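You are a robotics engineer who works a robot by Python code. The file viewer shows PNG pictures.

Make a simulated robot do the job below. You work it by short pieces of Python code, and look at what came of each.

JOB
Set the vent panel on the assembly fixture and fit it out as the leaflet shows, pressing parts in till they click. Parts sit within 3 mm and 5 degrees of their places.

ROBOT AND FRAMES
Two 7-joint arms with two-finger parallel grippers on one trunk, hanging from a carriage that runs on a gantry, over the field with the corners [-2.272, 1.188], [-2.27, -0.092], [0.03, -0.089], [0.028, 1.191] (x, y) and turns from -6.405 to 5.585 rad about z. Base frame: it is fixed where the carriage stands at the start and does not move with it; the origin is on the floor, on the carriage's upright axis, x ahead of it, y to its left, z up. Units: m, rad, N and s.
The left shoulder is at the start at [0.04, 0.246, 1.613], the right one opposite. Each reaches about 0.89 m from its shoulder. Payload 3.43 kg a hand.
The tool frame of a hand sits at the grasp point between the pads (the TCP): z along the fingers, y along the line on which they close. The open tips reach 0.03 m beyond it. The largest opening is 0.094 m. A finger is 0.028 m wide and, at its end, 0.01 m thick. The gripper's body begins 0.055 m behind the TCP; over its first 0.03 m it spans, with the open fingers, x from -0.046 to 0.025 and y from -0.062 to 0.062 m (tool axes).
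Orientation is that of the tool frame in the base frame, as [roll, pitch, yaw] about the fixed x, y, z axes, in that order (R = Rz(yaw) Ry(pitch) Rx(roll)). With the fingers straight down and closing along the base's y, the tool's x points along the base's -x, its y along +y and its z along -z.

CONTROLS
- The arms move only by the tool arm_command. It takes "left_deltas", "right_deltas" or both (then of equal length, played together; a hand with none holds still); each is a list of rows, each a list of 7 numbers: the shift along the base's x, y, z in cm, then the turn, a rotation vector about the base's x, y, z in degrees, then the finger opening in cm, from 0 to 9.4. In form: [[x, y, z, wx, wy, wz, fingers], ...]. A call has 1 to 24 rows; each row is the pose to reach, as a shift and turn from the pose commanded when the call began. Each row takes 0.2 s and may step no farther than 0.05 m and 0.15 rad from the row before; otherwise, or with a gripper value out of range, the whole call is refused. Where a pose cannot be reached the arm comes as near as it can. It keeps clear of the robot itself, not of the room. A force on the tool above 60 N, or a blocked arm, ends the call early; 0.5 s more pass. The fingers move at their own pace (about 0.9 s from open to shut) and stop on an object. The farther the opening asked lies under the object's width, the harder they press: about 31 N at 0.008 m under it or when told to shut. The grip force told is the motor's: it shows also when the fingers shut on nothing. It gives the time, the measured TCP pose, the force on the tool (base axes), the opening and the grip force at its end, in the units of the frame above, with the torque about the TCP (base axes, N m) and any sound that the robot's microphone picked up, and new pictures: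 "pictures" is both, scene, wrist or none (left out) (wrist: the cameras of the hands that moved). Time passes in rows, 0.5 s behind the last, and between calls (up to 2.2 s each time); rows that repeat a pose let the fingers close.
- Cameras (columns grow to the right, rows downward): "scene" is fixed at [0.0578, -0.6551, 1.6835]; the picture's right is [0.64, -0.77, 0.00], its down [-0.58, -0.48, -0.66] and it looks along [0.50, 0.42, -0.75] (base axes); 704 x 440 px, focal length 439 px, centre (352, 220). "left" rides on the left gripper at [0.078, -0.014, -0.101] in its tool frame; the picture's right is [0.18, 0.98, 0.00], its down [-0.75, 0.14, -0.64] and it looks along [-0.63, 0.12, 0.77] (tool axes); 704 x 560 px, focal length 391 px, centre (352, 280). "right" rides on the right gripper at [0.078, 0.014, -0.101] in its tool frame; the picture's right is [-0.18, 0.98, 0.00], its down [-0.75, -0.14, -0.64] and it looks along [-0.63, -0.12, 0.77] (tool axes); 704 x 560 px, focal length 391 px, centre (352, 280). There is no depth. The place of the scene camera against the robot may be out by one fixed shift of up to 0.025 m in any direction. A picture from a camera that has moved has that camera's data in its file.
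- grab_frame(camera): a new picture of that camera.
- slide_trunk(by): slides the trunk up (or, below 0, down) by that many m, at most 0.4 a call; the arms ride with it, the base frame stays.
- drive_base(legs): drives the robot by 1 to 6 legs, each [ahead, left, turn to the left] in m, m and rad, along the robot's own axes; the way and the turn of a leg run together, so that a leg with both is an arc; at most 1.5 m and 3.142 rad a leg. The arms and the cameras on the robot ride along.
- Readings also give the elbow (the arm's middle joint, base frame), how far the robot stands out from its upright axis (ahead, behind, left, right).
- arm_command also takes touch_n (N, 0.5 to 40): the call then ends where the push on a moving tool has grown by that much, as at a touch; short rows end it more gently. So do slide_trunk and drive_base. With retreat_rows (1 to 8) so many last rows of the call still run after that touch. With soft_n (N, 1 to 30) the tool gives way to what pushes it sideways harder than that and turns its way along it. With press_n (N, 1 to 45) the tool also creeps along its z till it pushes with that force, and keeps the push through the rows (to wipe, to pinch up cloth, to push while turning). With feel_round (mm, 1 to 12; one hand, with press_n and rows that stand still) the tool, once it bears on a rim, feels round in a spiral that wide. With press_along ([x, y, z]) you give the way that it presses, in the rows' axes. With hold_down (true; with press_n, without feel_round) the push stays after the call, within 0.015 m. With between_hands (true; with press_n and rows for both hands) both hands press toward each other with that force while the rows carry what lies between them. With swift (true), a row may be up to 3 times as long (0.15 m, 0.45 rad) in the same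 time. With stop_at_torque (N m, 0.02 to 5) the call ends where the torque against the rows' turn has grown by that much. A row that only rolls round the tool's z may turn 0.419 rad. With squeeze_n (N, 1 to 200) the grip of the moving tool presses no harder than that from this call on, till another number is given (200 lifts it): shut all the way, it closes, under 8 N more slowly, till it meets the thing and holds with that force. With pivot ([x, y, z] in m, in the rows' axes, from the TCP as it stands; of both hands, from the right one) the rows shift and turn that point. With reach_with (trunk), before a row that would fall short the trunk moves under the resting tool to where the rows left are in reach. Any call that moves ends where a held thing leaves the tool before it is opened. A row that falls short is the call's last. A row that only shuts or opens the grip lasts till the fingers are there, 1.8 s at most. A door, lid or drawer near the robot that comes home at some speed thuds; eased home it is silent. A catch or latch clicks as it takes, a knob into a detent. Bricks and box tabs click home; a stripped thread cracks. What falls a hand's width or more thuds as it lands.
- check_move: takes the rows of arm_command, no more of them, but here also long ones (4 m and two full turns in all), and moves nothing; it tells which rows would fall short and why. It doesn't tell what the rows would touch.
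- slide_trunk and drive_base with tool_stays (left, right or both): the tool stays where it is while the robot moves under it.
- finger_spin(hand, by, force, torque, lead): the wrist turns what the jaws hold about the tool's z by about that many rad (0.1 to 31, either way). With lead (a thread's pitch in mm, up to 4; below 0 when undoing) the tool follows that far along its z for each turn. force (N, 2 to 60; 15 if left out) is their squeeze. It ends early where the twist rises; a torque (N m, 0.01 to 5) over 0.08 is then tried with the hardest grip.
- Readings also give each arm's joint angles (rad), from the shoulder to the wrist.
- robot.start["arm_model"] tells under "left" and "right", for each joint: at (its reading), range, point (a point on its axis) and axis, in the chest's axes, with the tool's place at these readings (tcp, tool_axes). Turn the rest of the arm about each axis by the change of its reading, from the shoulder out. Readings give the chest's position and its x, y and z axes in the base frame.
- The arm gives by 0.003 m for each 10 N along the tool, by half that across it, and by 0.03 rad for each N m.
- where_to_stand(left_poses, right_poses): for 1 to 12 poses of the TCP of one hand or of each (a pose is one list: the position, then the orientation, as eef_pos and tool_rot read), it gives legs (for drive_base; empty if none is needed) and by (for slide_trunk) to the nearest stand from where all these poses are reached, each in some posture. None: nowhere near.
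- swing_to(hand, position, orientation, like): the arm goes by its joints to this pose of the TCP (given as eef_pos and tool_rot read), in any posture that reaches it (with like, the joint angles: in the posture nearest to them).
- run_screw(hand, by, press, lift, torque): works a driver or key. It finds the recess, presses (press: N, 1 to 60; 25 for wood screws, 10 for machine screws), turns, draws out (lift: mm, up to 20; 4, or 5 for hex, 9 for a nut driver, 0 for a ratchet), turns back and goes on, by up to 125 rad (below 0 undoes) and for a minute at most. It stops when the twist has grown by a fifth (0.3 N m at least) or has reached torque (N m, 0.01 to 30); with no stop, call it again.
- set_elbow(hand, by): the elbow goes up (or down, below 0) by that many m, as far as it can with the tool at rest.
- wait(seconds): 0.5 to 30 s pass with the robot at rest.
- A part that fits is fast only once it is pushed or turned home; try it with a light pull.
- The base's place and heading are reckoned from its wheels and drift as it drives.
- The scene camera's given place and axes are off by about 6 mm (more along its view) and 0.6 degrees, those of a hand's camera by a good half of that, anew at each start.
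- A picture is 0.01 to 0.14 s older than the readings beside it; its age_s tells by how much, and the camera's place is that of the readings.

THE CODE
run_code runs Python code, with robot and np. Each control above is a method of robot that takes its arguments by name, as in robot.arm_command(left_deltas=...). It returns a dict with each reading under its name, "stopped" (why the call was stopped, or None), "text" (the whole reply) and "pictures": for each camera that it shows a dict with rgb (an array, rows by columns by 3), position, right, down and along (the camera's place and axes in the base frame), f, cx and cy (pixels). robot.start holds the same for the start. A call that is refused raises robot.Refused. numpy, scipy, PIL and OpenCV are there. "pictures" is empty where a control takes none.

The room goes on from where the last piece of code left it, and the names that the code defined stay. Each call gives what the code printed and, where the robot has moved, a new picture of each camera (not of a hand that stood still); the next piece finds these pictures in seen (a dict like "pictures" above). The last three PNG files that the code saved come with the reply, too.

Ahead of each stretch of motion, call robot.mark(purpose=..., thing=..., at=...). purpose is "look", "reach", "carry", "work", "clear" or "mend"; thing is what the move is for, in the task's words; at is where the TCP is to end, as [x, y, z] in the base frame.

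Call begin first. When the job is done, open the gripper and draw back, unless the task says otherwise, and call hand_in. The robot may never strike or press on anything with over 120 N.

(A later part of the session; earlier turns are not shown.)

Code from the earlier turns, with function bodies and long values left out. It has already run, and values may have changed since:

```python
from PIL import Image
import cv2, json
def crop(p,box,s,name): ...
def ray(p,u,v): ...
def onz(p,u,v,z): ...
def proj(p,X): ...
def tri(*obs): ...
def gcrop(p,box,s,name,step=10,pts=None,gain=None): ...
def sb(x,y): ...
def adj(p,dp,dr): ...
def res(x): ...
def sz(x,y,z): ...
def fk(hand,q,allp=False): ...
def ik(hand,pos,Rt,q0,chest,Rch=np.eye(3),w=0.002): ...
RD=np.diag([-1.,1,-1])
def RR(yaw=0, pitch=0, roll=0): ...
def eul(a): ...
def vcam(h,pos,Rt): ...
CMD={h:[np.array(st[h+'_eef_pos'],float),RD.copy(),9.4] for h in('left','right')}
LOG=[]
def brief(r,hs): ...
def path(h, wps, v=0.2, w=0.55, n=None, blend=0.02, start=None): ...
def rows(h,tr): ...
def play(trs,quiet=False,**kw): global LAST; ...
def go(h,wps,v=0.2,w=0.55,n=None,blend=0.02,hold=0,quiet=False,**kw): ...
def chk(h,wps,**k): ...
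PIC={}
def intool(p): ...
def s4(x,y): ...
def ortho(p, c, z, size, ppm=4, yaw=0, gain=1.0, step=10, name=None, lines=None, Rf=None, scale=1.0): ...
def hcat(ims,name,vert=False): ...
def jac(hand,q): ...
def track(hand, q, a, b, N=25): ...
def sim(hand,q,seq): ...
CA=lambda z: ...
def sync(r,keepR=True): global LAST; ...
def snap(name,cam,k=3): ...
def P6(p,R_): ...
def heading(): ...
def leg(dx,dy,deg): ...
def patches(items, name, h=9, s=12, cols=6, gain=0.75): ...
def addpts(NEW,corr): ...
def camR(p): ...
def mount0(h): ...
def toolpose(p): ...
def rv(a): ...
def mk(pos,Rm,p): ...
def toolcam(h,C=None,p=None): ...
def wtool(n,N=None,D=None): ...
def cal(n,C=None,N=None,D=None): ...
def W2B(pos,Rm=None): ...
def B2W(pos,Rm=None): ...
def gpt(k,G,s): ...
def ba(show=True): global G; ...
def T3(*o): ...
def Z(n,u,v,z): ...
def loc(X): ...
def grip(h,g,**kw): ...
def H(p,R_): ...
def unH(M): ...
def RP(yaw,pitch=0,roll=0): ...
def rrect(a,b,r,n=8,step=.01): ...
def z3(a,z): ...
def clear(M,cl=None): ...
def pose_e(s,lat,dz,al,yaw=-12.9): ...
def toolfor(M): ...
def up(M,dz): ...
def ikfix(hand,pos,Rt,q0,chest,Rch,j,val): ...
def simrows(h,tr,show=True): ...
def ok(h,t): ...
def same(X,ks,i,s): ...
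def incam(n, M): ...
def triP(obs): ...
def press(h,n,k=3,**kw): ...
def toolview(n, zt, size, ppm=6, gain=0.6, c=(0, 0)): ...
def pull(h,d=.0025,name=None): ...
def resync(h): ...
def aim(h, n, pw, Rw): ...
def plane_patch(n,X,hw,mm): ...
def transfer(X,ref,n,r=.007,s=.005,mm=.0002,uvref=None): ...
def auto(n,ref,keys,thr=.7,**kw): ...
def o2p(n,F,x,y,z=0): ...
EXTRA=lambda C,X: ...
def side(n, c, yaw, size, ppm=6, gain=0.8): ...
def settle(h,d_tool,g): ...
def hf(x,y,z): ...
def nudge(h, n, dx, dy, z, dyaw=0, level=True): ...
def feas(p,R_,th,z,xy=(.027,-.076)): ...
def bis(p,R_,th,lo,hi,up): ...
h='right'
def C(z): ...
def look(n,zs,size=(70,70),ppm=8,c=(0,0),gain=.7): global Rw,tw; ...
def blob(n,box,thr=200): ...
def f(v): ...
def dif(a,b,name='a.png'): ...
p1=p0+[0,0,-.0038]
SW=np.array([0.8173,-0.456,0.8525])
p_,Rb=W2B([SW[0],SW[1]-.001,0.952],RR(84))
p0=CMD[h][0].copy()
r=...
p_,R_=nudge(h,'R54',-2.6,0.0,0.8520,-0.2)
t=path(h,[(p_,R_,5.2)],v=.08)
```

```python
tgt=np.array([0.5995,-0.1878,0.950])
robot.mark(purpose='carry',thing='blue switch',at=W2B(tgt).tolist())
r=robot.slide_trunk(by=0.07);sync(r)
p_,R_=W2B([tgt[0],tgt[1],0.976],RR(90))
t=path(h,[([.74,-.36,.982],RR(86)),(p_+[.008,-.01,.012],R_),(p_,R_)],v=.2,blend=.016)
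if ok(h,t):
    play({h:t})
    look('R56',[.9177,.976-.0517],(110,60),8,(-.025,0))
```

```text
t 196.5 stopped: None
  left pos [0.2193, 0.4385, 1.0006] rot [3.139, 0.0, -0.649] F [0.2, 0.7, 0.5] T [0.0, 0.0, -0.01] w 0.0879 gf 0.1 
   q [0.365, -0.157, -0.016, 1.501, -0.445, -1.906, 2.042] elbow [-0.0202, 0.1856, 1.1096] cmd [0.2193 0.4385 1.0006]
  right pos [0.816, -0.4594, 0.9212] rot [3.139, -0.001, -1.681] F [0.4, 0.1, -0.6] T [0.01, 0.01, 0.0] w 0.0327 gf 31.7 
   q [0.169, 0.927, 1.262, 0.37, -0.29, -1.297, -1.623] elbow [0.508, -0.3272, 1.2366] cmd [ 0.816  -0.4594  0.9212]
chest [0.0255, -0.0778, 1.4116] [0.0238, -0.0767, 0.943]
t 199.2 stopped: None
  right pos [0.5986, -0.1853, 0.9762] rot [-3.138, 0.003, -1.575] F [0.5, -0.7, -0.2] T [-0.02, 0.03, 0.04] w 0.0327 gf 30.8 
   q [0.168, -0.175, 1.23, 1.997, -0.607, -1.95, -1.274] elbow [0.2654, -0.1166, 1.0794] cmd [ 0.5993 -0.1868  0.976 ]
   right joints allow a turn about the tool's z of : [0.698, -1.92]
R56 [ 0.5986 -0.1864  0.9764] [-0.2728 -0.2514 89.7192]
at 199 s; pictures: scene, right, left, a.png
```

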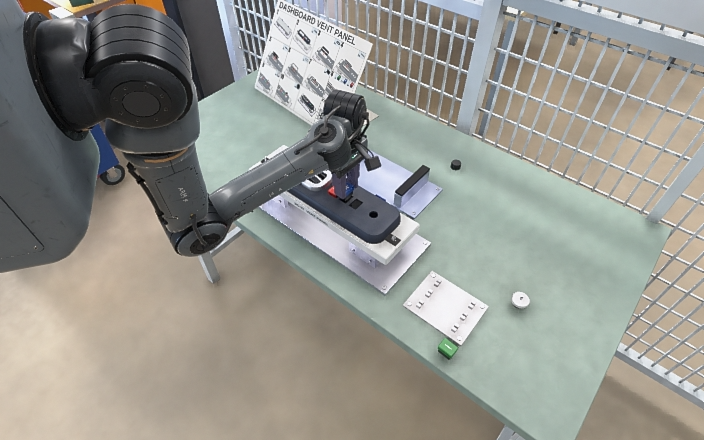

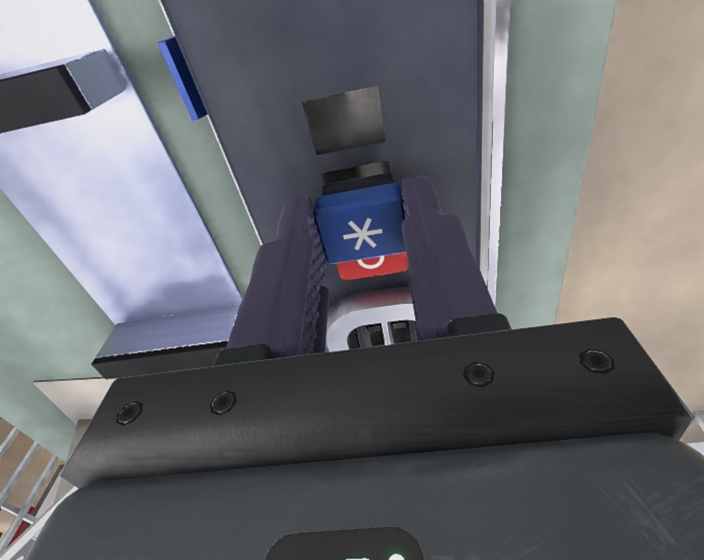

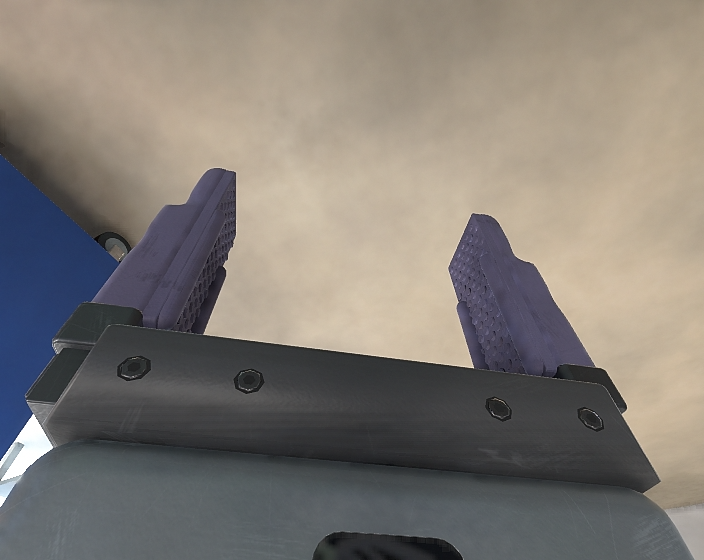

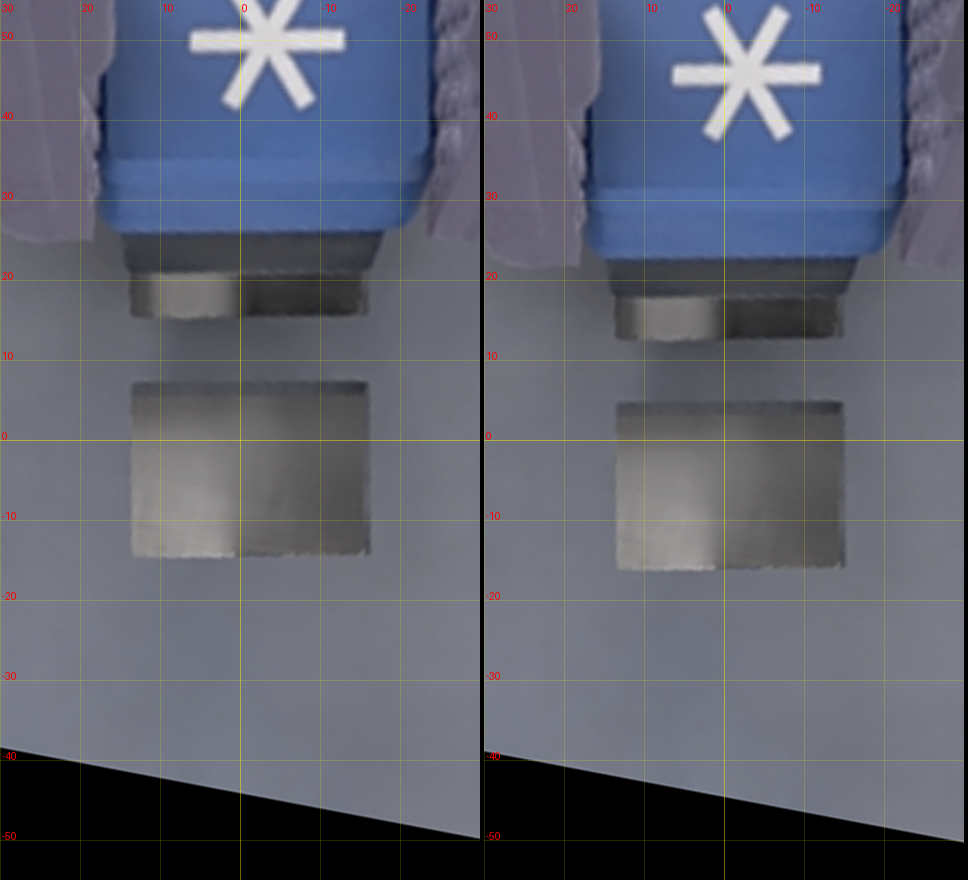

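```python
p1,R_=nudge(h,'R56',-0.6,-0.2,0.972,0.3)
p2=p1.copy();p2[2]-=0.031
t=path(h,[(p1,R_),(p2,R_)],v=.024,blend=0.001)
if ok(h,t):
    r=play({h:t},touch_n=10)
    look('R57',[.9177],(110,60),8,(-.025,0))
```

```text
t 201.3 stopped: stopped in row 8 (right hand): the force on the tool changed by as much as was asked; the commanded pose now lies on the row's line, as far along as the tool got
  right pos [0.5987, -0.1862, 0.9514] rot [3.136, -0.001, -1.567] F [-2.2, 2.0, 1.0] T [0.04, 0.04, -0.07] w 0.0327 gf 30.8 
   q [0.127, -0.162, 1.208, 1.934, -0.616, -1.885, -1.241] elbow [0.26, -0.1285, 1.076] cmd [ 0.5987 -0.1862  0.9514]
   right joints allow a turn about the tool's z of : [0.698, -2.094]
   heard : snap
   stopped in row 8 (right hand) : the force on the tool changed by as much as was asked; the commanded pose now lies on the row's line, as far along as the tool got
R57 [ 0.5991 -0.1872  0.9515] [ 0.1716  0.0327 90.1613]
at 201 s; pictures: scene, right, a.png
```

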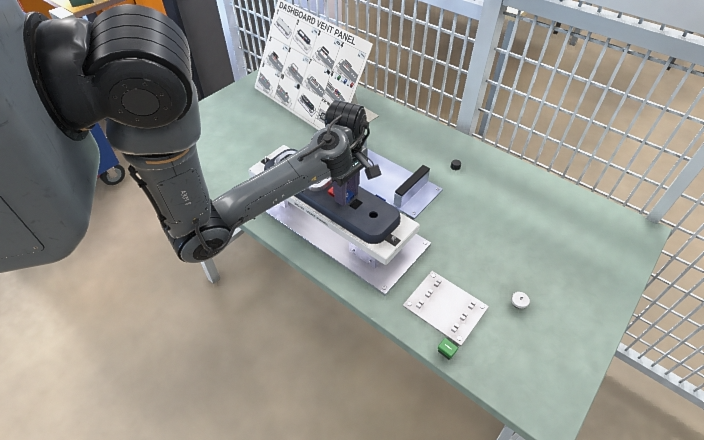

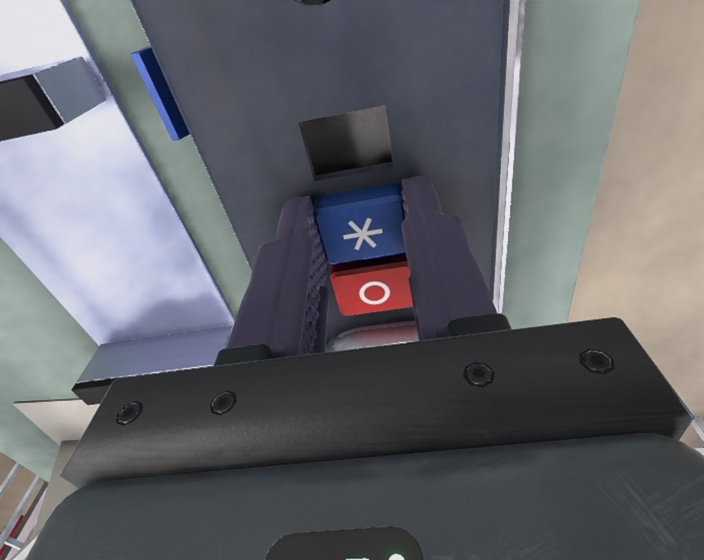

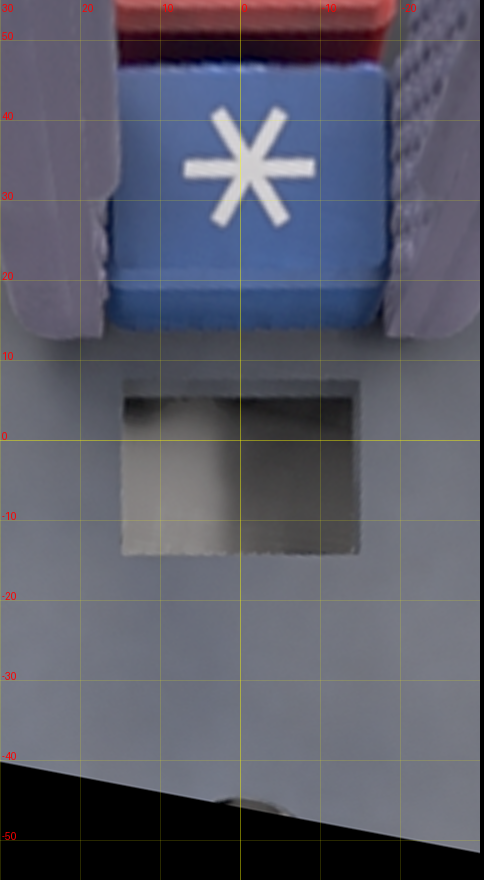

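```python
robot.mark(purpose='work',thing='blue switch',at=CMD[h][0].tolist())
p0=CMD[h][0].copy()
r=play({h:[(p0+[0,0,.0028],R_,0.)]})
snap('R58',h);dif('R57','R58')
snap('S13','scene')
hcat([ortho('S13',(0.479,-0.558),0.831,(70,70),6,-3,.8),ortho('S13',(0.684,-0.624),0.822,(70,70),6,0,1.5)],'b.png')
```

```text
t 201.8 stopped: None
  right pos [0.5998, -0.1839, 0.9527] rot [3.137, -0.006, -1.567] F [0.4, 2.6, -3.6] T [-0.12, 0.03, -0.03] w 0.0327 gf 30.7 
   q [0.126, -0.161, 1.204, 1.937, -0.616, -1.888, -1.237] elbow [0.2609, -0.1301, 1.0805] cmd [ 0.5987 -0.1862  0.9542]
   right joints allow a turn about the tool's z of : [0.698, -1.92]
at 202 s; pictures: scene, a.png, b.png
```

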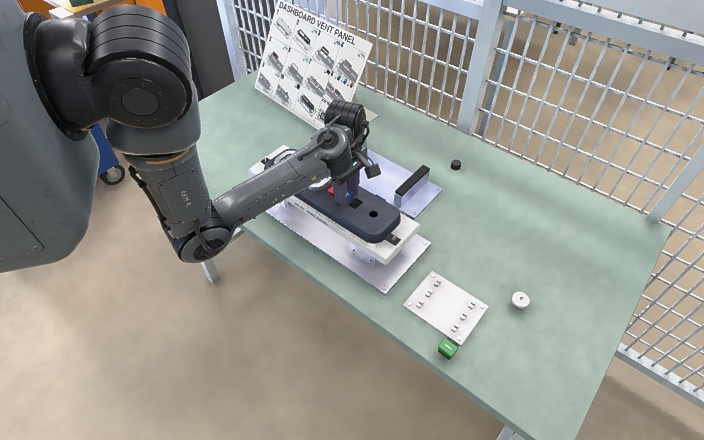

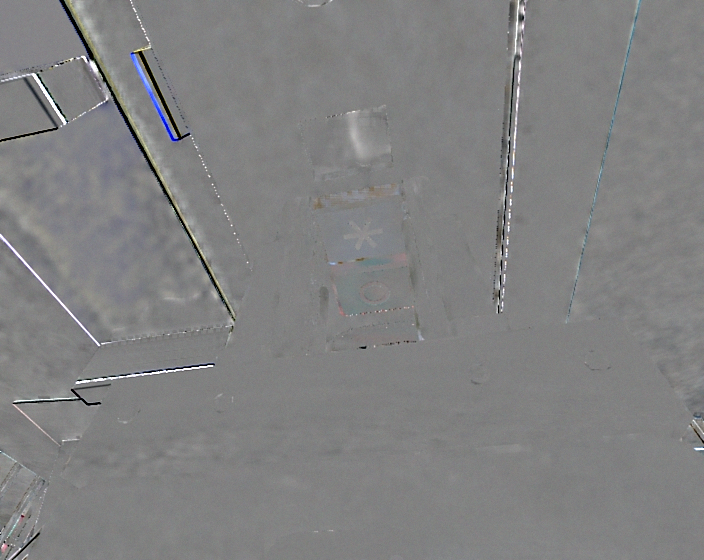

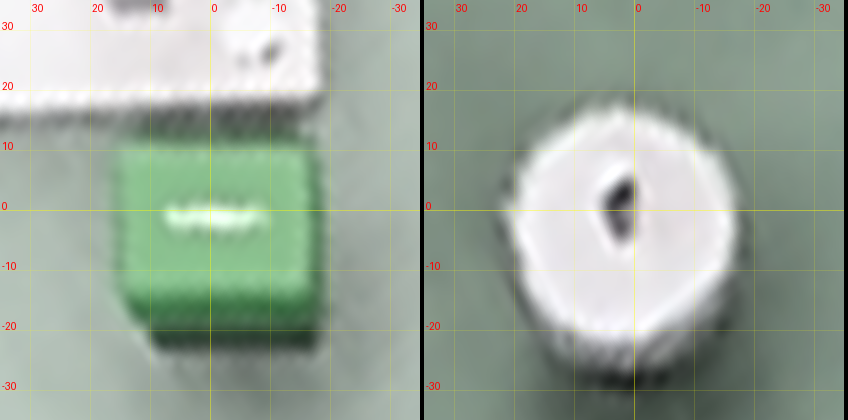

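```python
p1=CMD[h][0]+[0,0,-.0026]
robot.mark(purpose='clear',thing='blue switch',at=(p1+[0,0,.03]).tolist())
r=play({h:[(p1,R_,0.),(p1,R_,4.6)]});resync(h);CMD[h][1]=R_.copy()
snap('R59',h)
SW=np.array([0.478,-0.559,0.8520])
p_,Rb=W2B([SW[0],SW[1],0.878],RR(-3))
p0=CMD[h][0].copy()
t=path(h,[(p0+[0,0,.026],R_,4.6),([.555,-.38,.975],RR(52),5.2),(p_+[0.004,0.01,.04],Rb),(p_,Rb)],v=.22,blend=.01)
print([np.round(a[0],3) for a in t[:9]])
robot.mark(purpose='reach',thing='green switch',at=W2B(SW).tolist())
if r[h+'_grip_width']>.042 and ok(h,t):
    r=play({h:t})
    look('R60',[.831,.803])
```

```text
t 202.8 stopped: None
  right pos [0.601, -0.1872, 0.9506] rot [3.139, -0.006, -1.567] F [0.2, -0.4, 0.9] T [-0.01, -0.01, 0.02] w 0.0458 gf 0.1 
   q [0.124, -0.162, 1.208, 1.934, -0.616, -1.883, -1.241] elbow [0.2594, -0.1308, 1.076] cmd [ 0.5987 -0.1862  0.9516]
   right joints allow a turn about the tool's z of : [0.698, -1.92]
[array([ 0.601, -0.188,  0.967]), array([ 0.596, -0.206,  0.976]), array([ 0.589, -0.238,  0.976]), array([ 0.581, -0.27 ,  0.976]), array([ 0.574, -0.301,  0.976]), array([ 0.566, -0.333,  0.975]), array([ 0.559, -0.365,  0.975]), array([ 0.551, -0.39 ,  0.972]), array([ 0.542, -0.409,  0.965])]
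t 206.8 stopped: None
  right pos [0.4771, -0.5582, 0.8782] rot [3.139, 0.007, 3.089] F [0.0, 0.2, 0.5] T [0.0, 0.04, 0.01] w 0.0521 gf 0.0 
   q [-0.038, 0.11, 1.988, 1.511, -0.058, -1.628, -0.927] elbow [0.2858, -0.2474, 1.0815] cmd [ 0.4776 -0.558   0.878 ]
   right joints allow a turn about the tool's z of : [5.236, -3.316]
R60 [ 0.4771 -0.559   0.8786] [ 0.0145 -0.3535 -3.0689]
at 207 s; pictures: scene, right, a.png
```

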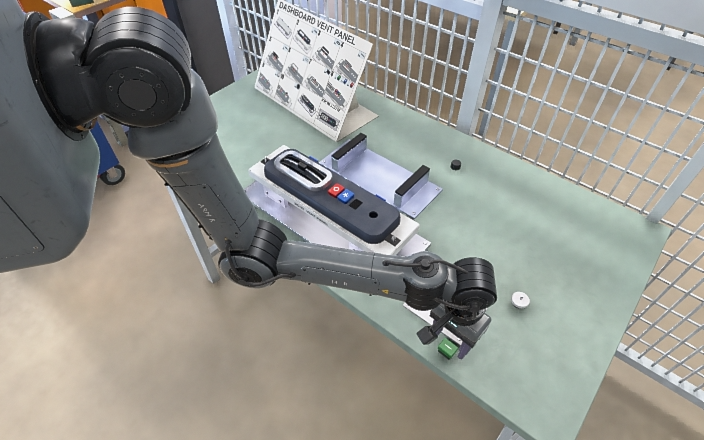

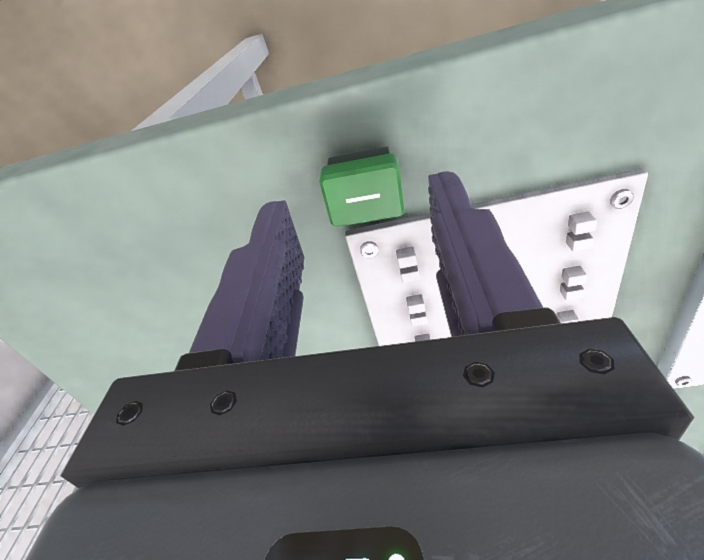

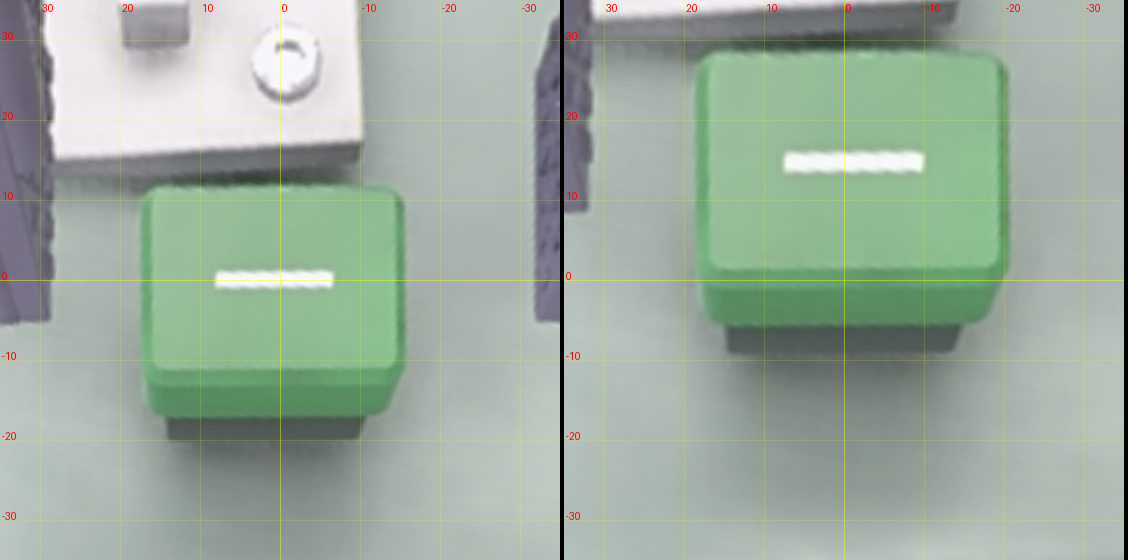

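```python
p_,R_=nudge(h,'R60',1.0,0.8,0.8517,0.0)
t=path(h,[(p_,R_,5.2)],v=.08)
if ok(h,t):
    play({h:t+[(p_,R_,0.0)]})
    look('R61',[.831,.8])
```

```text
t 209.0 stopped: None
  right pos [0.4764, -0.5565, 0.8521] rot [-3.137, -0.001, 3.089] F [0.7, -0.5, -0.7] T [0.03, -0.06, 0.0] w 0.0329 gf 30.9 
   q [-0.051, 0.108, 1.97, 1.435, -0.052, -1.553, -0.915] elbow [0.2835, -0.2524, 1.0788] cmd [ 0.4787 -0.5572  0.8511]
   right joints allow a turn about the tool's z of : [5.76, -4.189]
R61 [ 0.4767 -0.5575  0.8522] [-0.3293  0.0144 -3.0274]
at 209 s; pictures: scene, right, a.png
```

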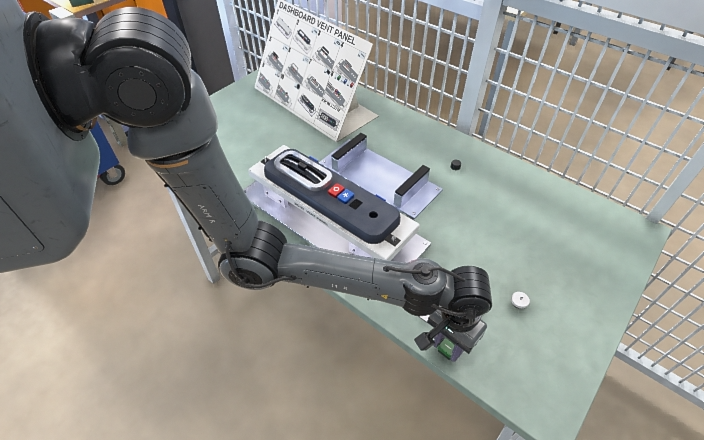

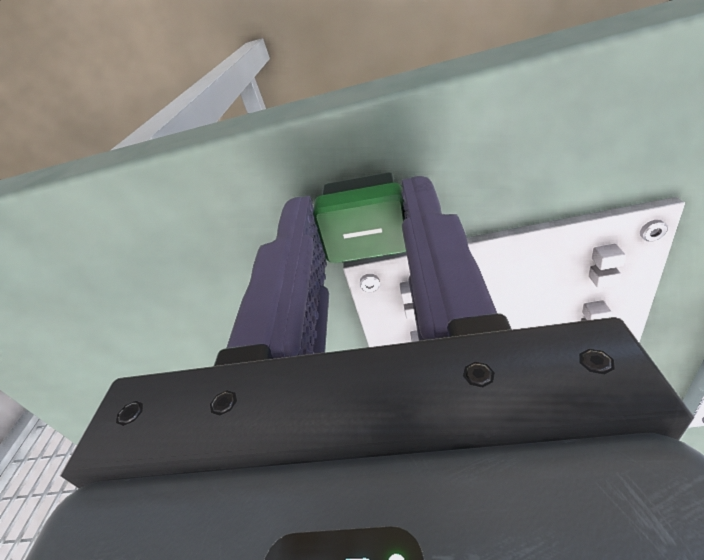

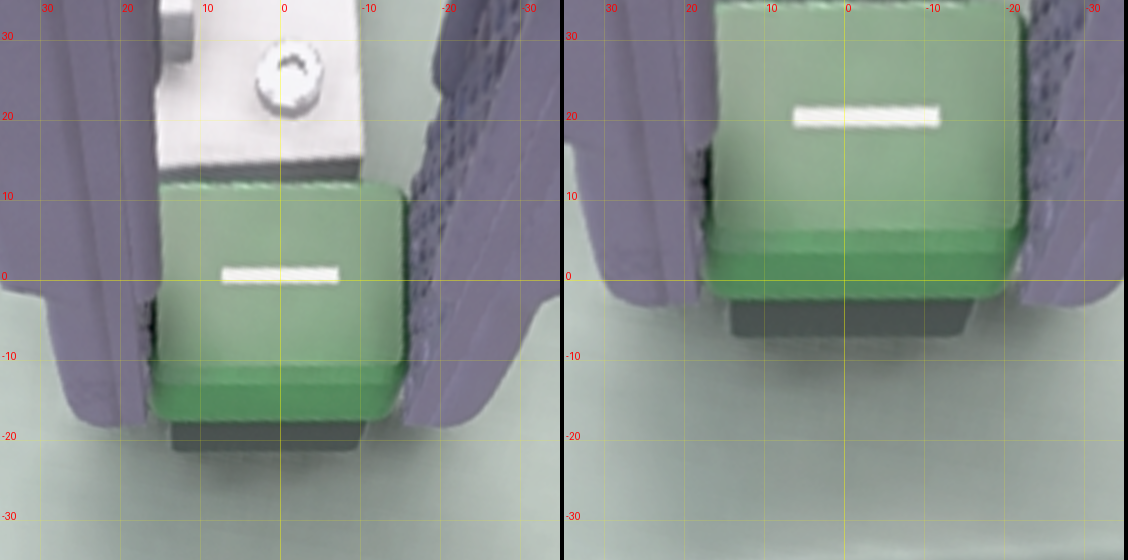

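```python
tgt=np.array([0.5995,-0.2178,0.951])
robot.mark(purpose='carry',thing='green switch',at=W2B(tgt).tolist())
p_,R_=W2B([tgt[0],tgt[1],0.977],RR(90));p0=CMD[h][0].copy()
t=path(h,[(p0+[0,0,.04],CMD[h][1]),([.55,-.39,.982],RR(52)),(p_+[-.003,-.012,.008],R_),(p_,R_)],v=.2,blend=.014)
if ok(h,t):
    play({h:t})
    look('R62',[.9177,.977-.0522],(110,60),8,(-.025,0))
```

```text
t 213.0 stopped: None
  right pos [0.5959, -0.2166, 0.9777] rot [3.139, 0.004, -1.572] F [0.2, -0.1, 0.4] T [0.06, -0.01, 0.02] w 0.0329 gf 31.4 
   q [0.183, -0.159, 1.318, 2.0, -0.599, -1.957, -1.374] elbow [0.2699, -0.1217, 1.0803] cmd [ 0.5993 -0.2168  0.977 ]
   right joints allow a turn about the tool's z of : [0.698, -1.745]
R62 [ 0.5963 -0.2175  0.9779] [-0.001  -0.2777 89.875 ]
at 213 s; pictures: scene, right, a.png
```

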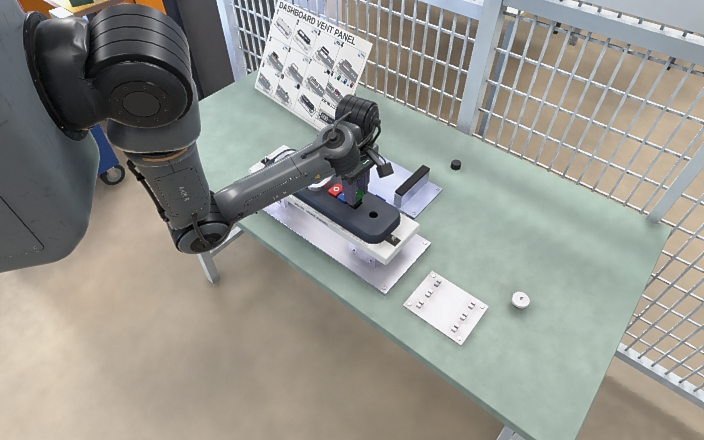

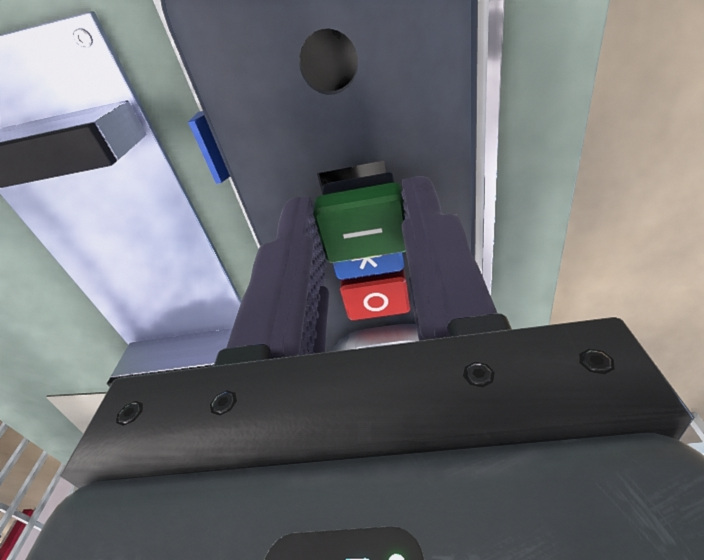

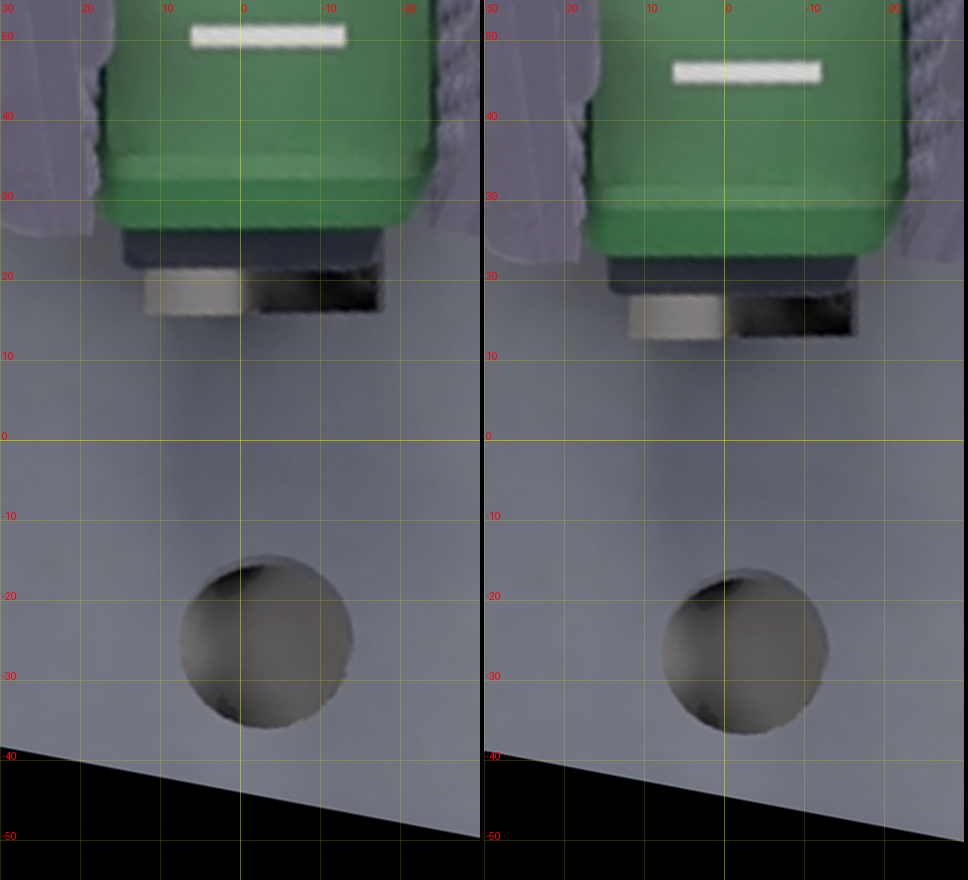

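```python
p1,R_=nudge(h,'R62',-0.3,-2.1,0.9735,0.2)
p2=p1.copy();p2[2]-=0.032
t=path(h,[(p1,R_),(p2,R_)],v=.024,blend=0.001)
if ok(h,t):
    r=play({h:t},touch_n=10)
    look('R63',[.9177],(110,60),8,(-.025,0))
    if r.get('heard'):
        robot.mark(purpose='work',thing='green switch',at=CMD[h][0].tolist())
        p0=CMD[h][0].copy()
        r=play({h:[(p0+[0,0,.0028],R_,0.)]})
        snap('R64',h);dif('R63','R64','b.png')
```

```text
t 215.3 stopped: stopped in row 9 (right hand): the force on the tool changed by as much as was asked; the commanded pose now lies on the row's line, as far along as the tool got
  right pos [0.5989, -0.2154, 0.952] rot [-3.138, 0.0, -1.573] F [-1.2, 2.7, -2.6] T [0.02, 0.06, 0.01] w 0.0329 gf 30.5 
   q [0.136, -0.15, 1.29, 1.934, -0.606, -1.876, -1.326] elbow [0.266, -0.1308, 1.0794] cmd [ 0.5989 -0.2154  0.952 ]
   right joints allow a turn about the tool's z of : [0.873, -1.92]
   heard : snap
   stopped in row 9 (right hand) : the force on the tool changed by as much as was asked; the commanded pose now lies on the row's line, as far along as the tool got
R63 [ 0.5994 -0.2168  0.9523] [-0.3175  0.0204 89.8295]
t 216.0 stopped: None
  right pos [0.5981, -0.2148, 0.9543] rot [-3.137, -0.005, -1.574] F [-0.3, 2.8, -2.2] T [-0.11, 0.0, 0.01] w 0.0329 gf 31.3 
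   q [0.134, -0.15, 1.288, 1.939, -0.607, -1.88, -1.323] elbow [0.2639, -0.1322, 1.0765] cmd [ 0.5989 -0.2154  0.9548]
   right joints allow a turn about the tool's z of : [0.873, -1.92]
at 216 s; pictures: scene, right, a.png, b.png
```

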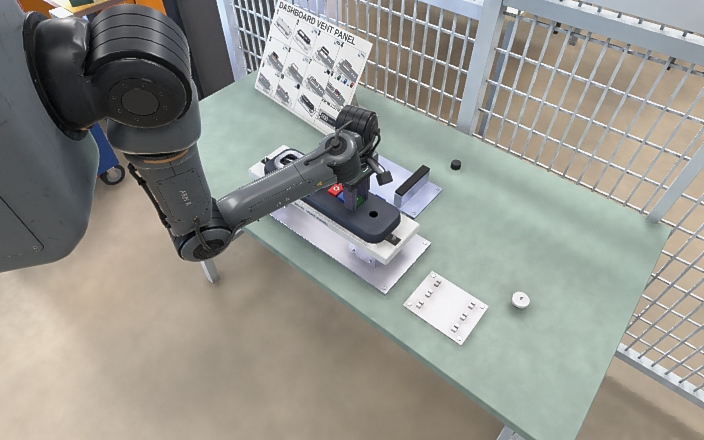

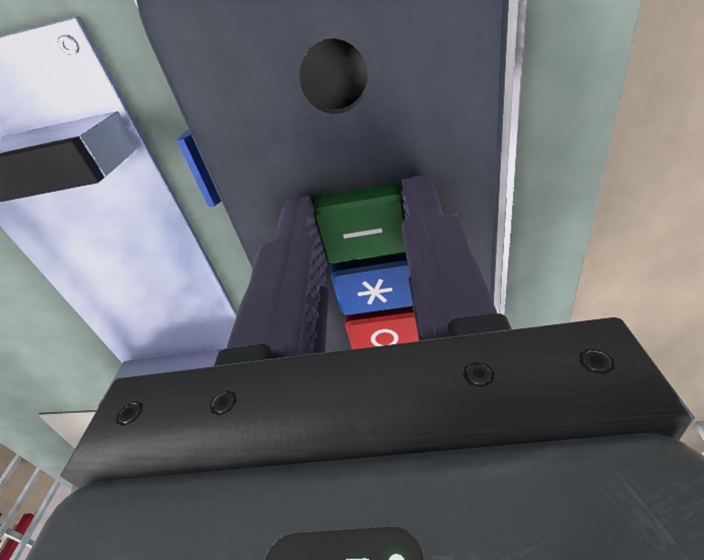

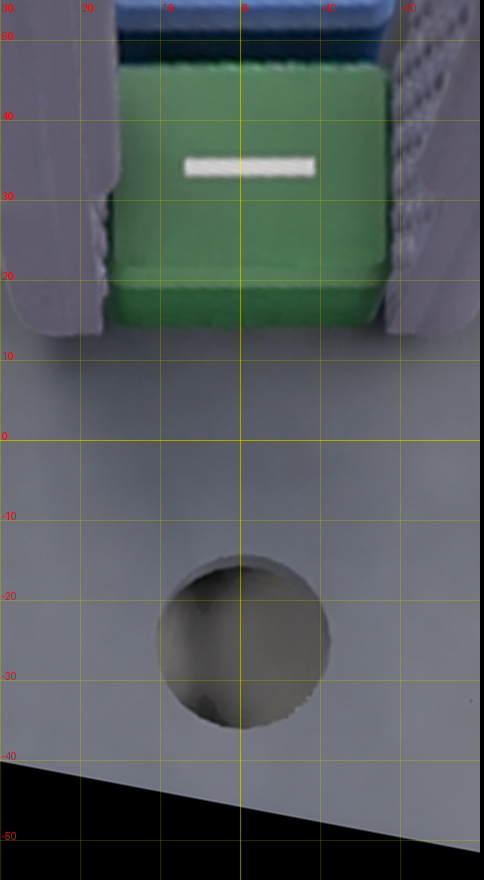

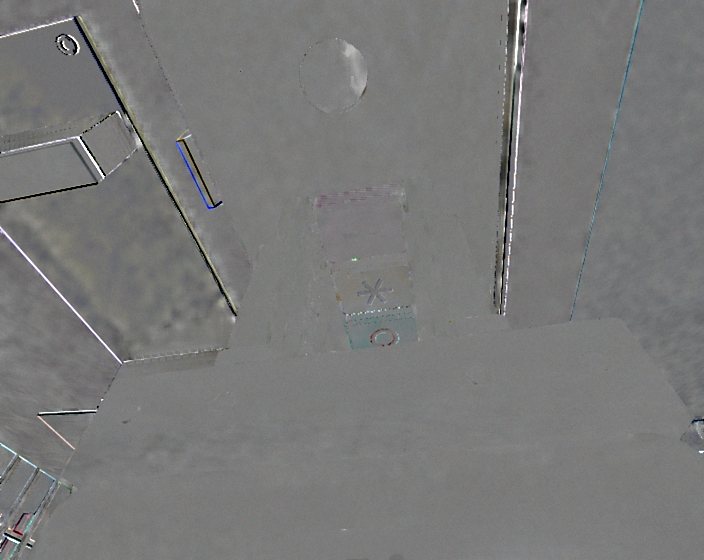

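```python
p1=CMD[h][0]+[0,0,-.0036]
robot.mark(purpose='clear',thing='green switch',at=(p1+[0,0,.03]).tolist())
r=play({h:[(p1,R_,0.),(p1,R_,4.6)]});resync(h);CMD[h][1]=R_.copy()
snap('R65',h)
DI=np.array([0.6835,-0.6225,0.846])
p_,Rb=W2B([DI[0],DI[1]-.001,0.945],RR(50))
p0=CMD[h][0].copy()
t=path(h,[(p0+[0,0,.026],R_,4.6),([.625,-.36,.975],RR(76),5.8),(p_,Rb)],v=.22,blend=.01)
robot.mark(purpose='reach',thing='dial',at=W2B(DI).tolist())
if r[h+'_grip_width']>.042 and ok(h,t):
    r=play({h:t})
    if not r['stopped']:
        snap('R66',h)
        r=robot.slide_trunk(by=-0.065);sync(r)
        look('R67',[.822,.803])
```

```text
t 217.1 stopped: None
  right pos [0.6, -0.2171, 0.953] rot [-3.139, -0.005, -1.574] F [0.2, -0.1, -0.9] T [0.0, -0.01, 0.01] w 0.046 gf 0.1 
   q [0.134, -0.15, 1.29, 1.936, -0.607, -1.876, -1.325] elbow [0.2639, -0.1322, 1.0765] cmd [ 0.5989 -0.2154  0.9512]
   right joints allow a turn about the tool's z of : [0.873, -1.92]
   heard : pop
t 219.9 stopped: None
  right pos [0.6839, -0.6227, 0.9439] rot [3.138, 0.003, -2.271] F [-0.3, 0.0, 0.5] T [-0.01, -0.01, 0.02] w 0.0579 gf 0.1 
   q [-0.194, 0.752, 1.827, 0.726, -0.258, -1.497, -1.424] elbow [0.4245, -0.3808, 1.1926] cmd [ 0.6831 -0.6226  0.945 ]
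   right joints allow a turn about the tool's z of : [5.585, -2.269]
t 221.2 stopped: None
  left pos [0.2211, 0.4389, 0.9356] rot [3.141, 0.0, -0.649] F [0.0, -0.4, -0.2] T [-0.02, 0.0, 0.01] w 0.0879 gf 0.0 
   q [0.367, -0.159, -0.016, 1.503, -0.443, -1.906, 2.039] elbow [-0.0183, 0.1891, 1.0457] cmd [0.2211 0.4389 0.9356]
  right pos [0.6836, -0.6221, 0.879] rot [3.14, 0.003, -2.271] F [0.1, -0.1, 0.2] T [-0.02, -0.02, -0.03] w 0.0579 gf 0.0 
   q [-0.194, 0.75, 1.827, 0.73, -0.264, -1.497, -1.419] elbow [0.425, -0.3785, 1.1267] cmd [ 0.6836 -0.6221  0.879 ]
chest [0.0263, -0.0791, 1.347] [0.0239, -0.0767, 0.943]
R67 [ 0.6839 -0.6231  0.879 ] [-0.0032 -0.2267 49.8125]
at 221 s; pictures: scene, right, left, a.png
```

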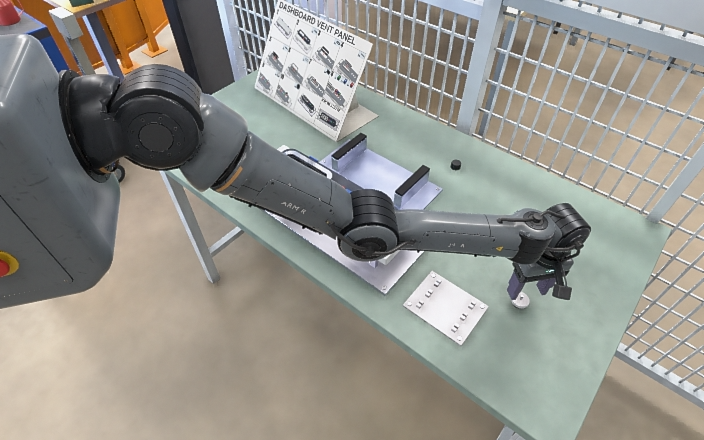

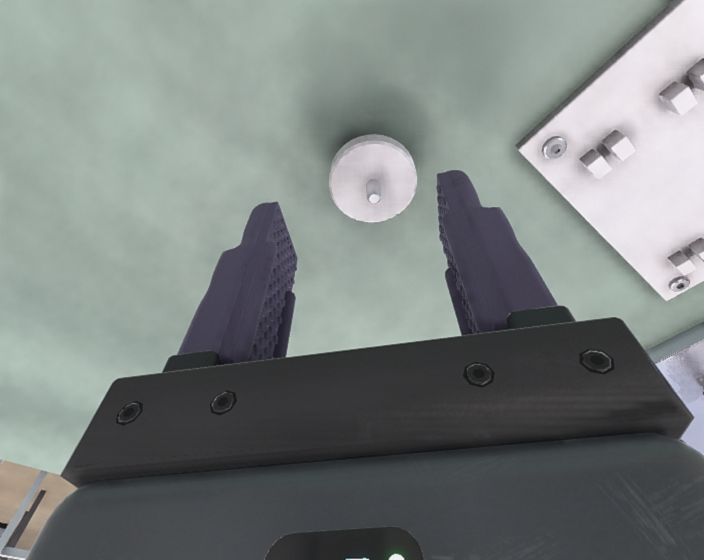

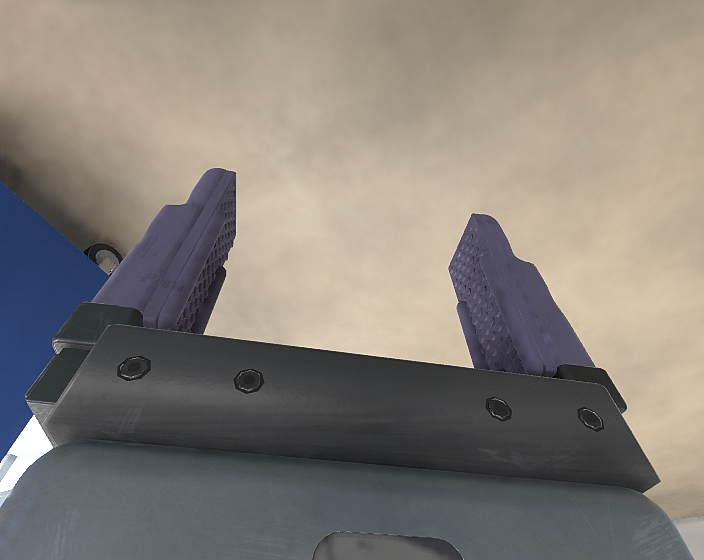

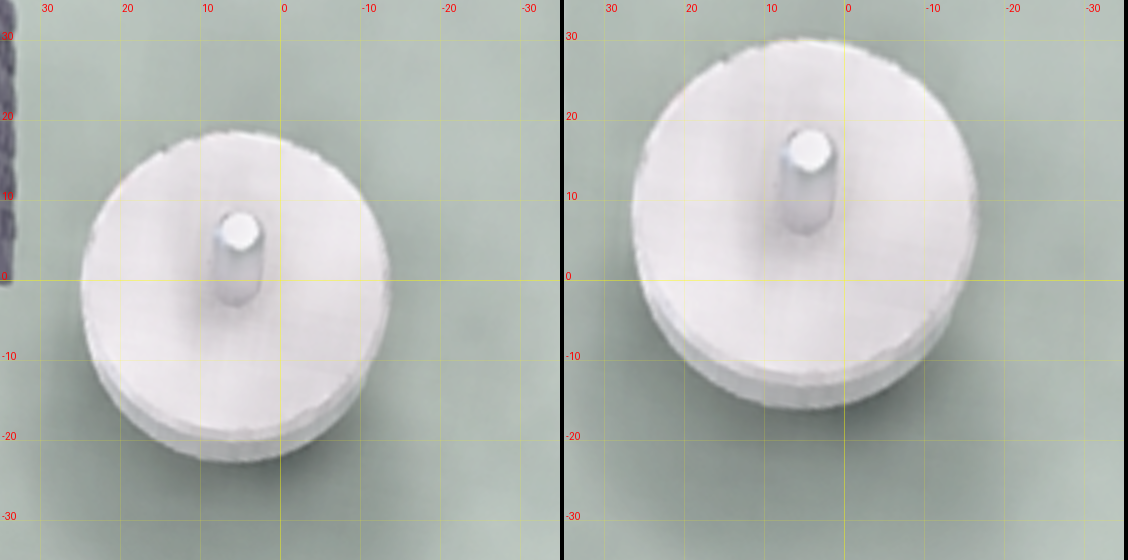

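```python
print(LOG[-3][0]['text'])
hcat([Image.fromarray((255*(PIC[n]['rgb']/255.)**.7).astype(np.uint8)).crop((250,20,470,360)).resize((550,850),Image.BICUBIC) for n in ('R63','R64','R65')],'a.png')
hcat([dif('R64','R65'),dif('R58','R59')],'b.png')
hcat([Image.fromarray((255*(PIC[n]['rgb']/255.)**.7).astype(np.uint8)).crop((250,20,470,360)).resize((550,850),Image.BICUBIC) for n in ('R63','R64','R65')],'a.png')
```

```text
time_s: 217.1
left_eef_pos: [0.2212, 0.4393, 1.0]
left_tool_rot: [3.141, 0.0, -0.649]
left_force: [0.8, 0.2, -0.2]
left_wrist_torque: [-0.03, -0.02, -0.01]
left_grip_width: 0.0879
left_gripper_force: 0.1
left_joint angles: [0.365, -0.157, -0.016, 1.501, -0.445, -1.906, 2.042]
left_elbow: [-0.0177, 0.1872, 1.1123]
right_eef_pos: [0.6, -0.2171, 0.953]
right_tool_rot: [-3.139, -0.005, -1.574]
right_force: [0.2, -0.1, -0.9]
right_wrist_torque: [0.0, -0.01, 0.01]
right_grip_width: 0.046
right_gripper_force: 0.1
right_joint angles: [0.134, -0.15, 1.29, 1.936, -0.607, -1.876, -1.325]
right_elbow: [0.2639, -0.1322, 1.0765]
right joints allow a turn about the tool's z of: [0.873, -1.92]
trunk travel left (down, up): [-0.565, 0.216]
robot x, y, heading: [0.0239, -0.0767, 0.943]
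stands out: [0.592, 0.094, 0.312, 0.601]
chest position: [0.0258, -0.0778, 1.4119]
chest axes: [[0.5847, 0.8112, 0.0001], [-0.8112, 0.5847, 0.0], [0.0, -0.0001, 1.0]]
heard: pop
at 221 s; pictures: b.png, a.png
```

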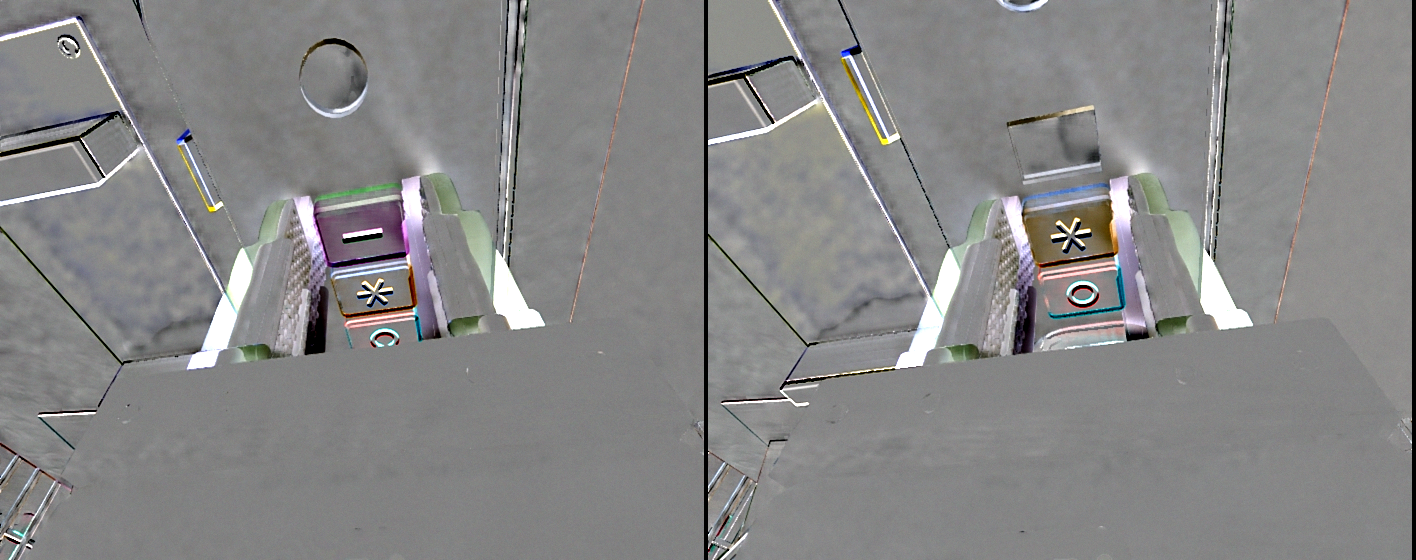

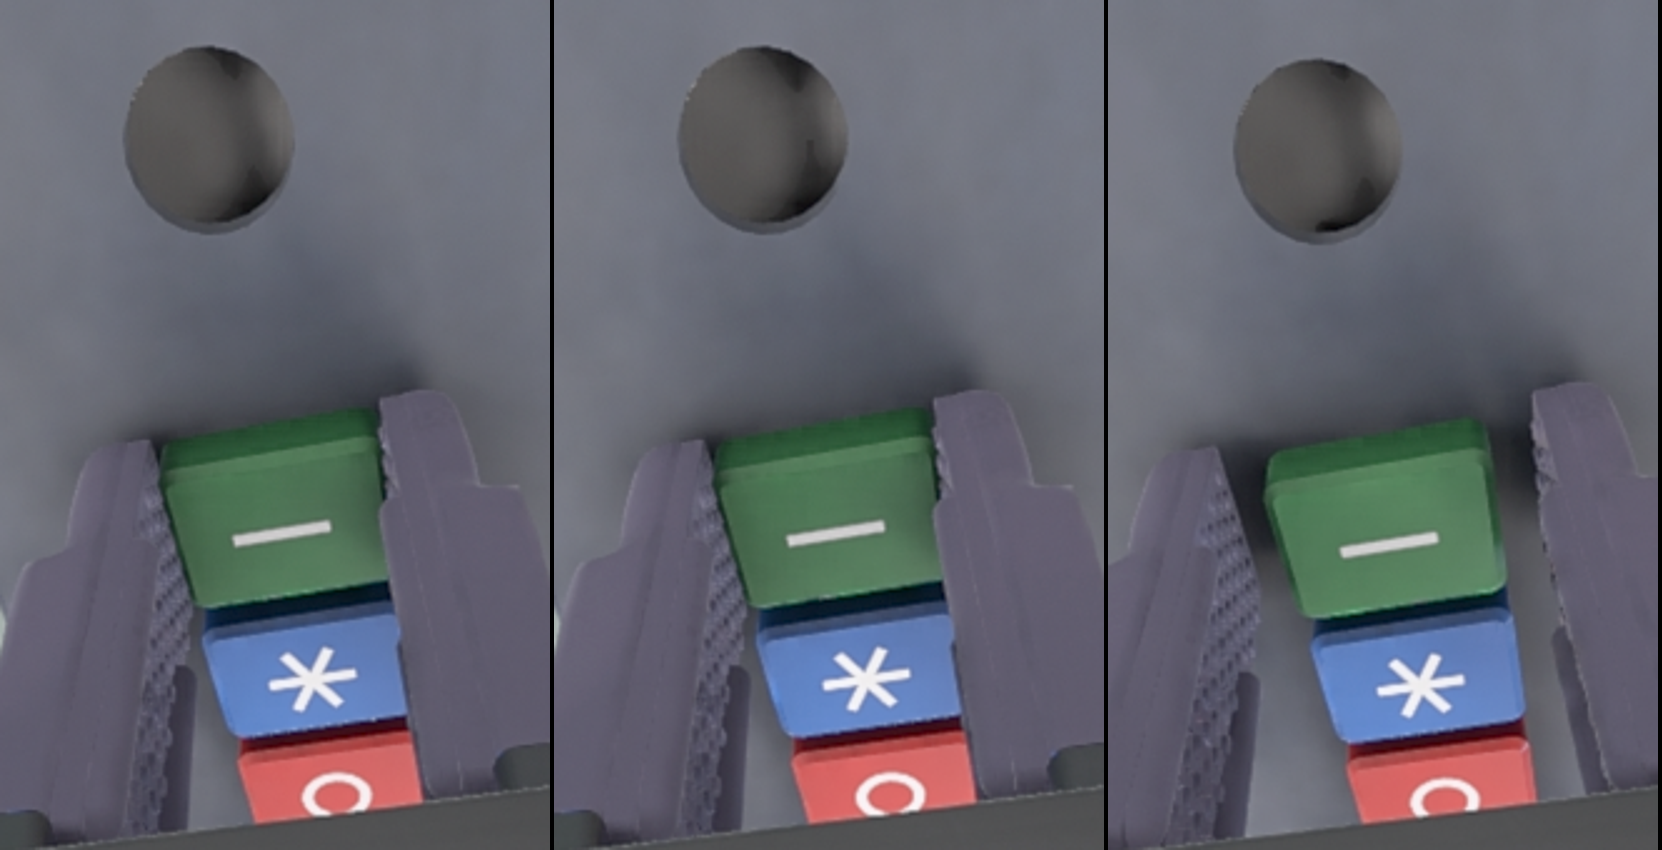

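```python
def tv_blob(n,depth,c,size,inv=False):
    p=PIC[n];tc=toolcam(p['cam'],p=p);cm=mk(RD.T@tc['position'],RD.T@np.stack([tc['right'],tc['down'],tc['along']],1),p)
    xs=np.arange(-size[0]/2,size[0]/2,.1)+c[0];ys=np.arange(-size[1]/2,size[1]/2,.1)+c[1];X,Y=np.meshgrid(xs,ys,indexing='ij')
    uv=(proj(cm,np.stack([X/1000,Y/1000,0*X-depth],-1))-.5).astype(np.float32)
    m=cv2.remap(p['rgb'],uv[...,0],uv[...,1],cv2.INTER_LINEAR).min(2).astype(float)
    lo,hi=np.percentile(m,[30,98]);w=(m>(lo+hi)/2)*1.
    return np.round([(w*X).sum()/w.sum(),(w*Y).sum()/w.sum(),w.sum()*.01],2)
for n in ('R63','R64','R65'):
    print(n,tv_blob(n,.0225,(2,0),(14,22)),tv_blob(n,.0225,(32,0),(18,22)),tv_blob(n,.0225,(62,0),(16,22)))
hcat([toolview(n,.0346,(70,40),12,.5,(-.035,0)) for n in ('R63','R64','R65')],'a.png')
```

```text
R63 [ 1.39 -0.15 28.45] [31.48 -0.   78.57] [60.28  0.13 61.13]
R64 [ 1.39 -0.17 28.5 ] [31.44 -0.03 78.33] [60.28  0.05 61.65]
R65 [ 3.4  -0.54 29.56] [32.85 -0.16 79.24] [60.81 -0.02 52.  ]
at 221 s; pictures: a.png
```

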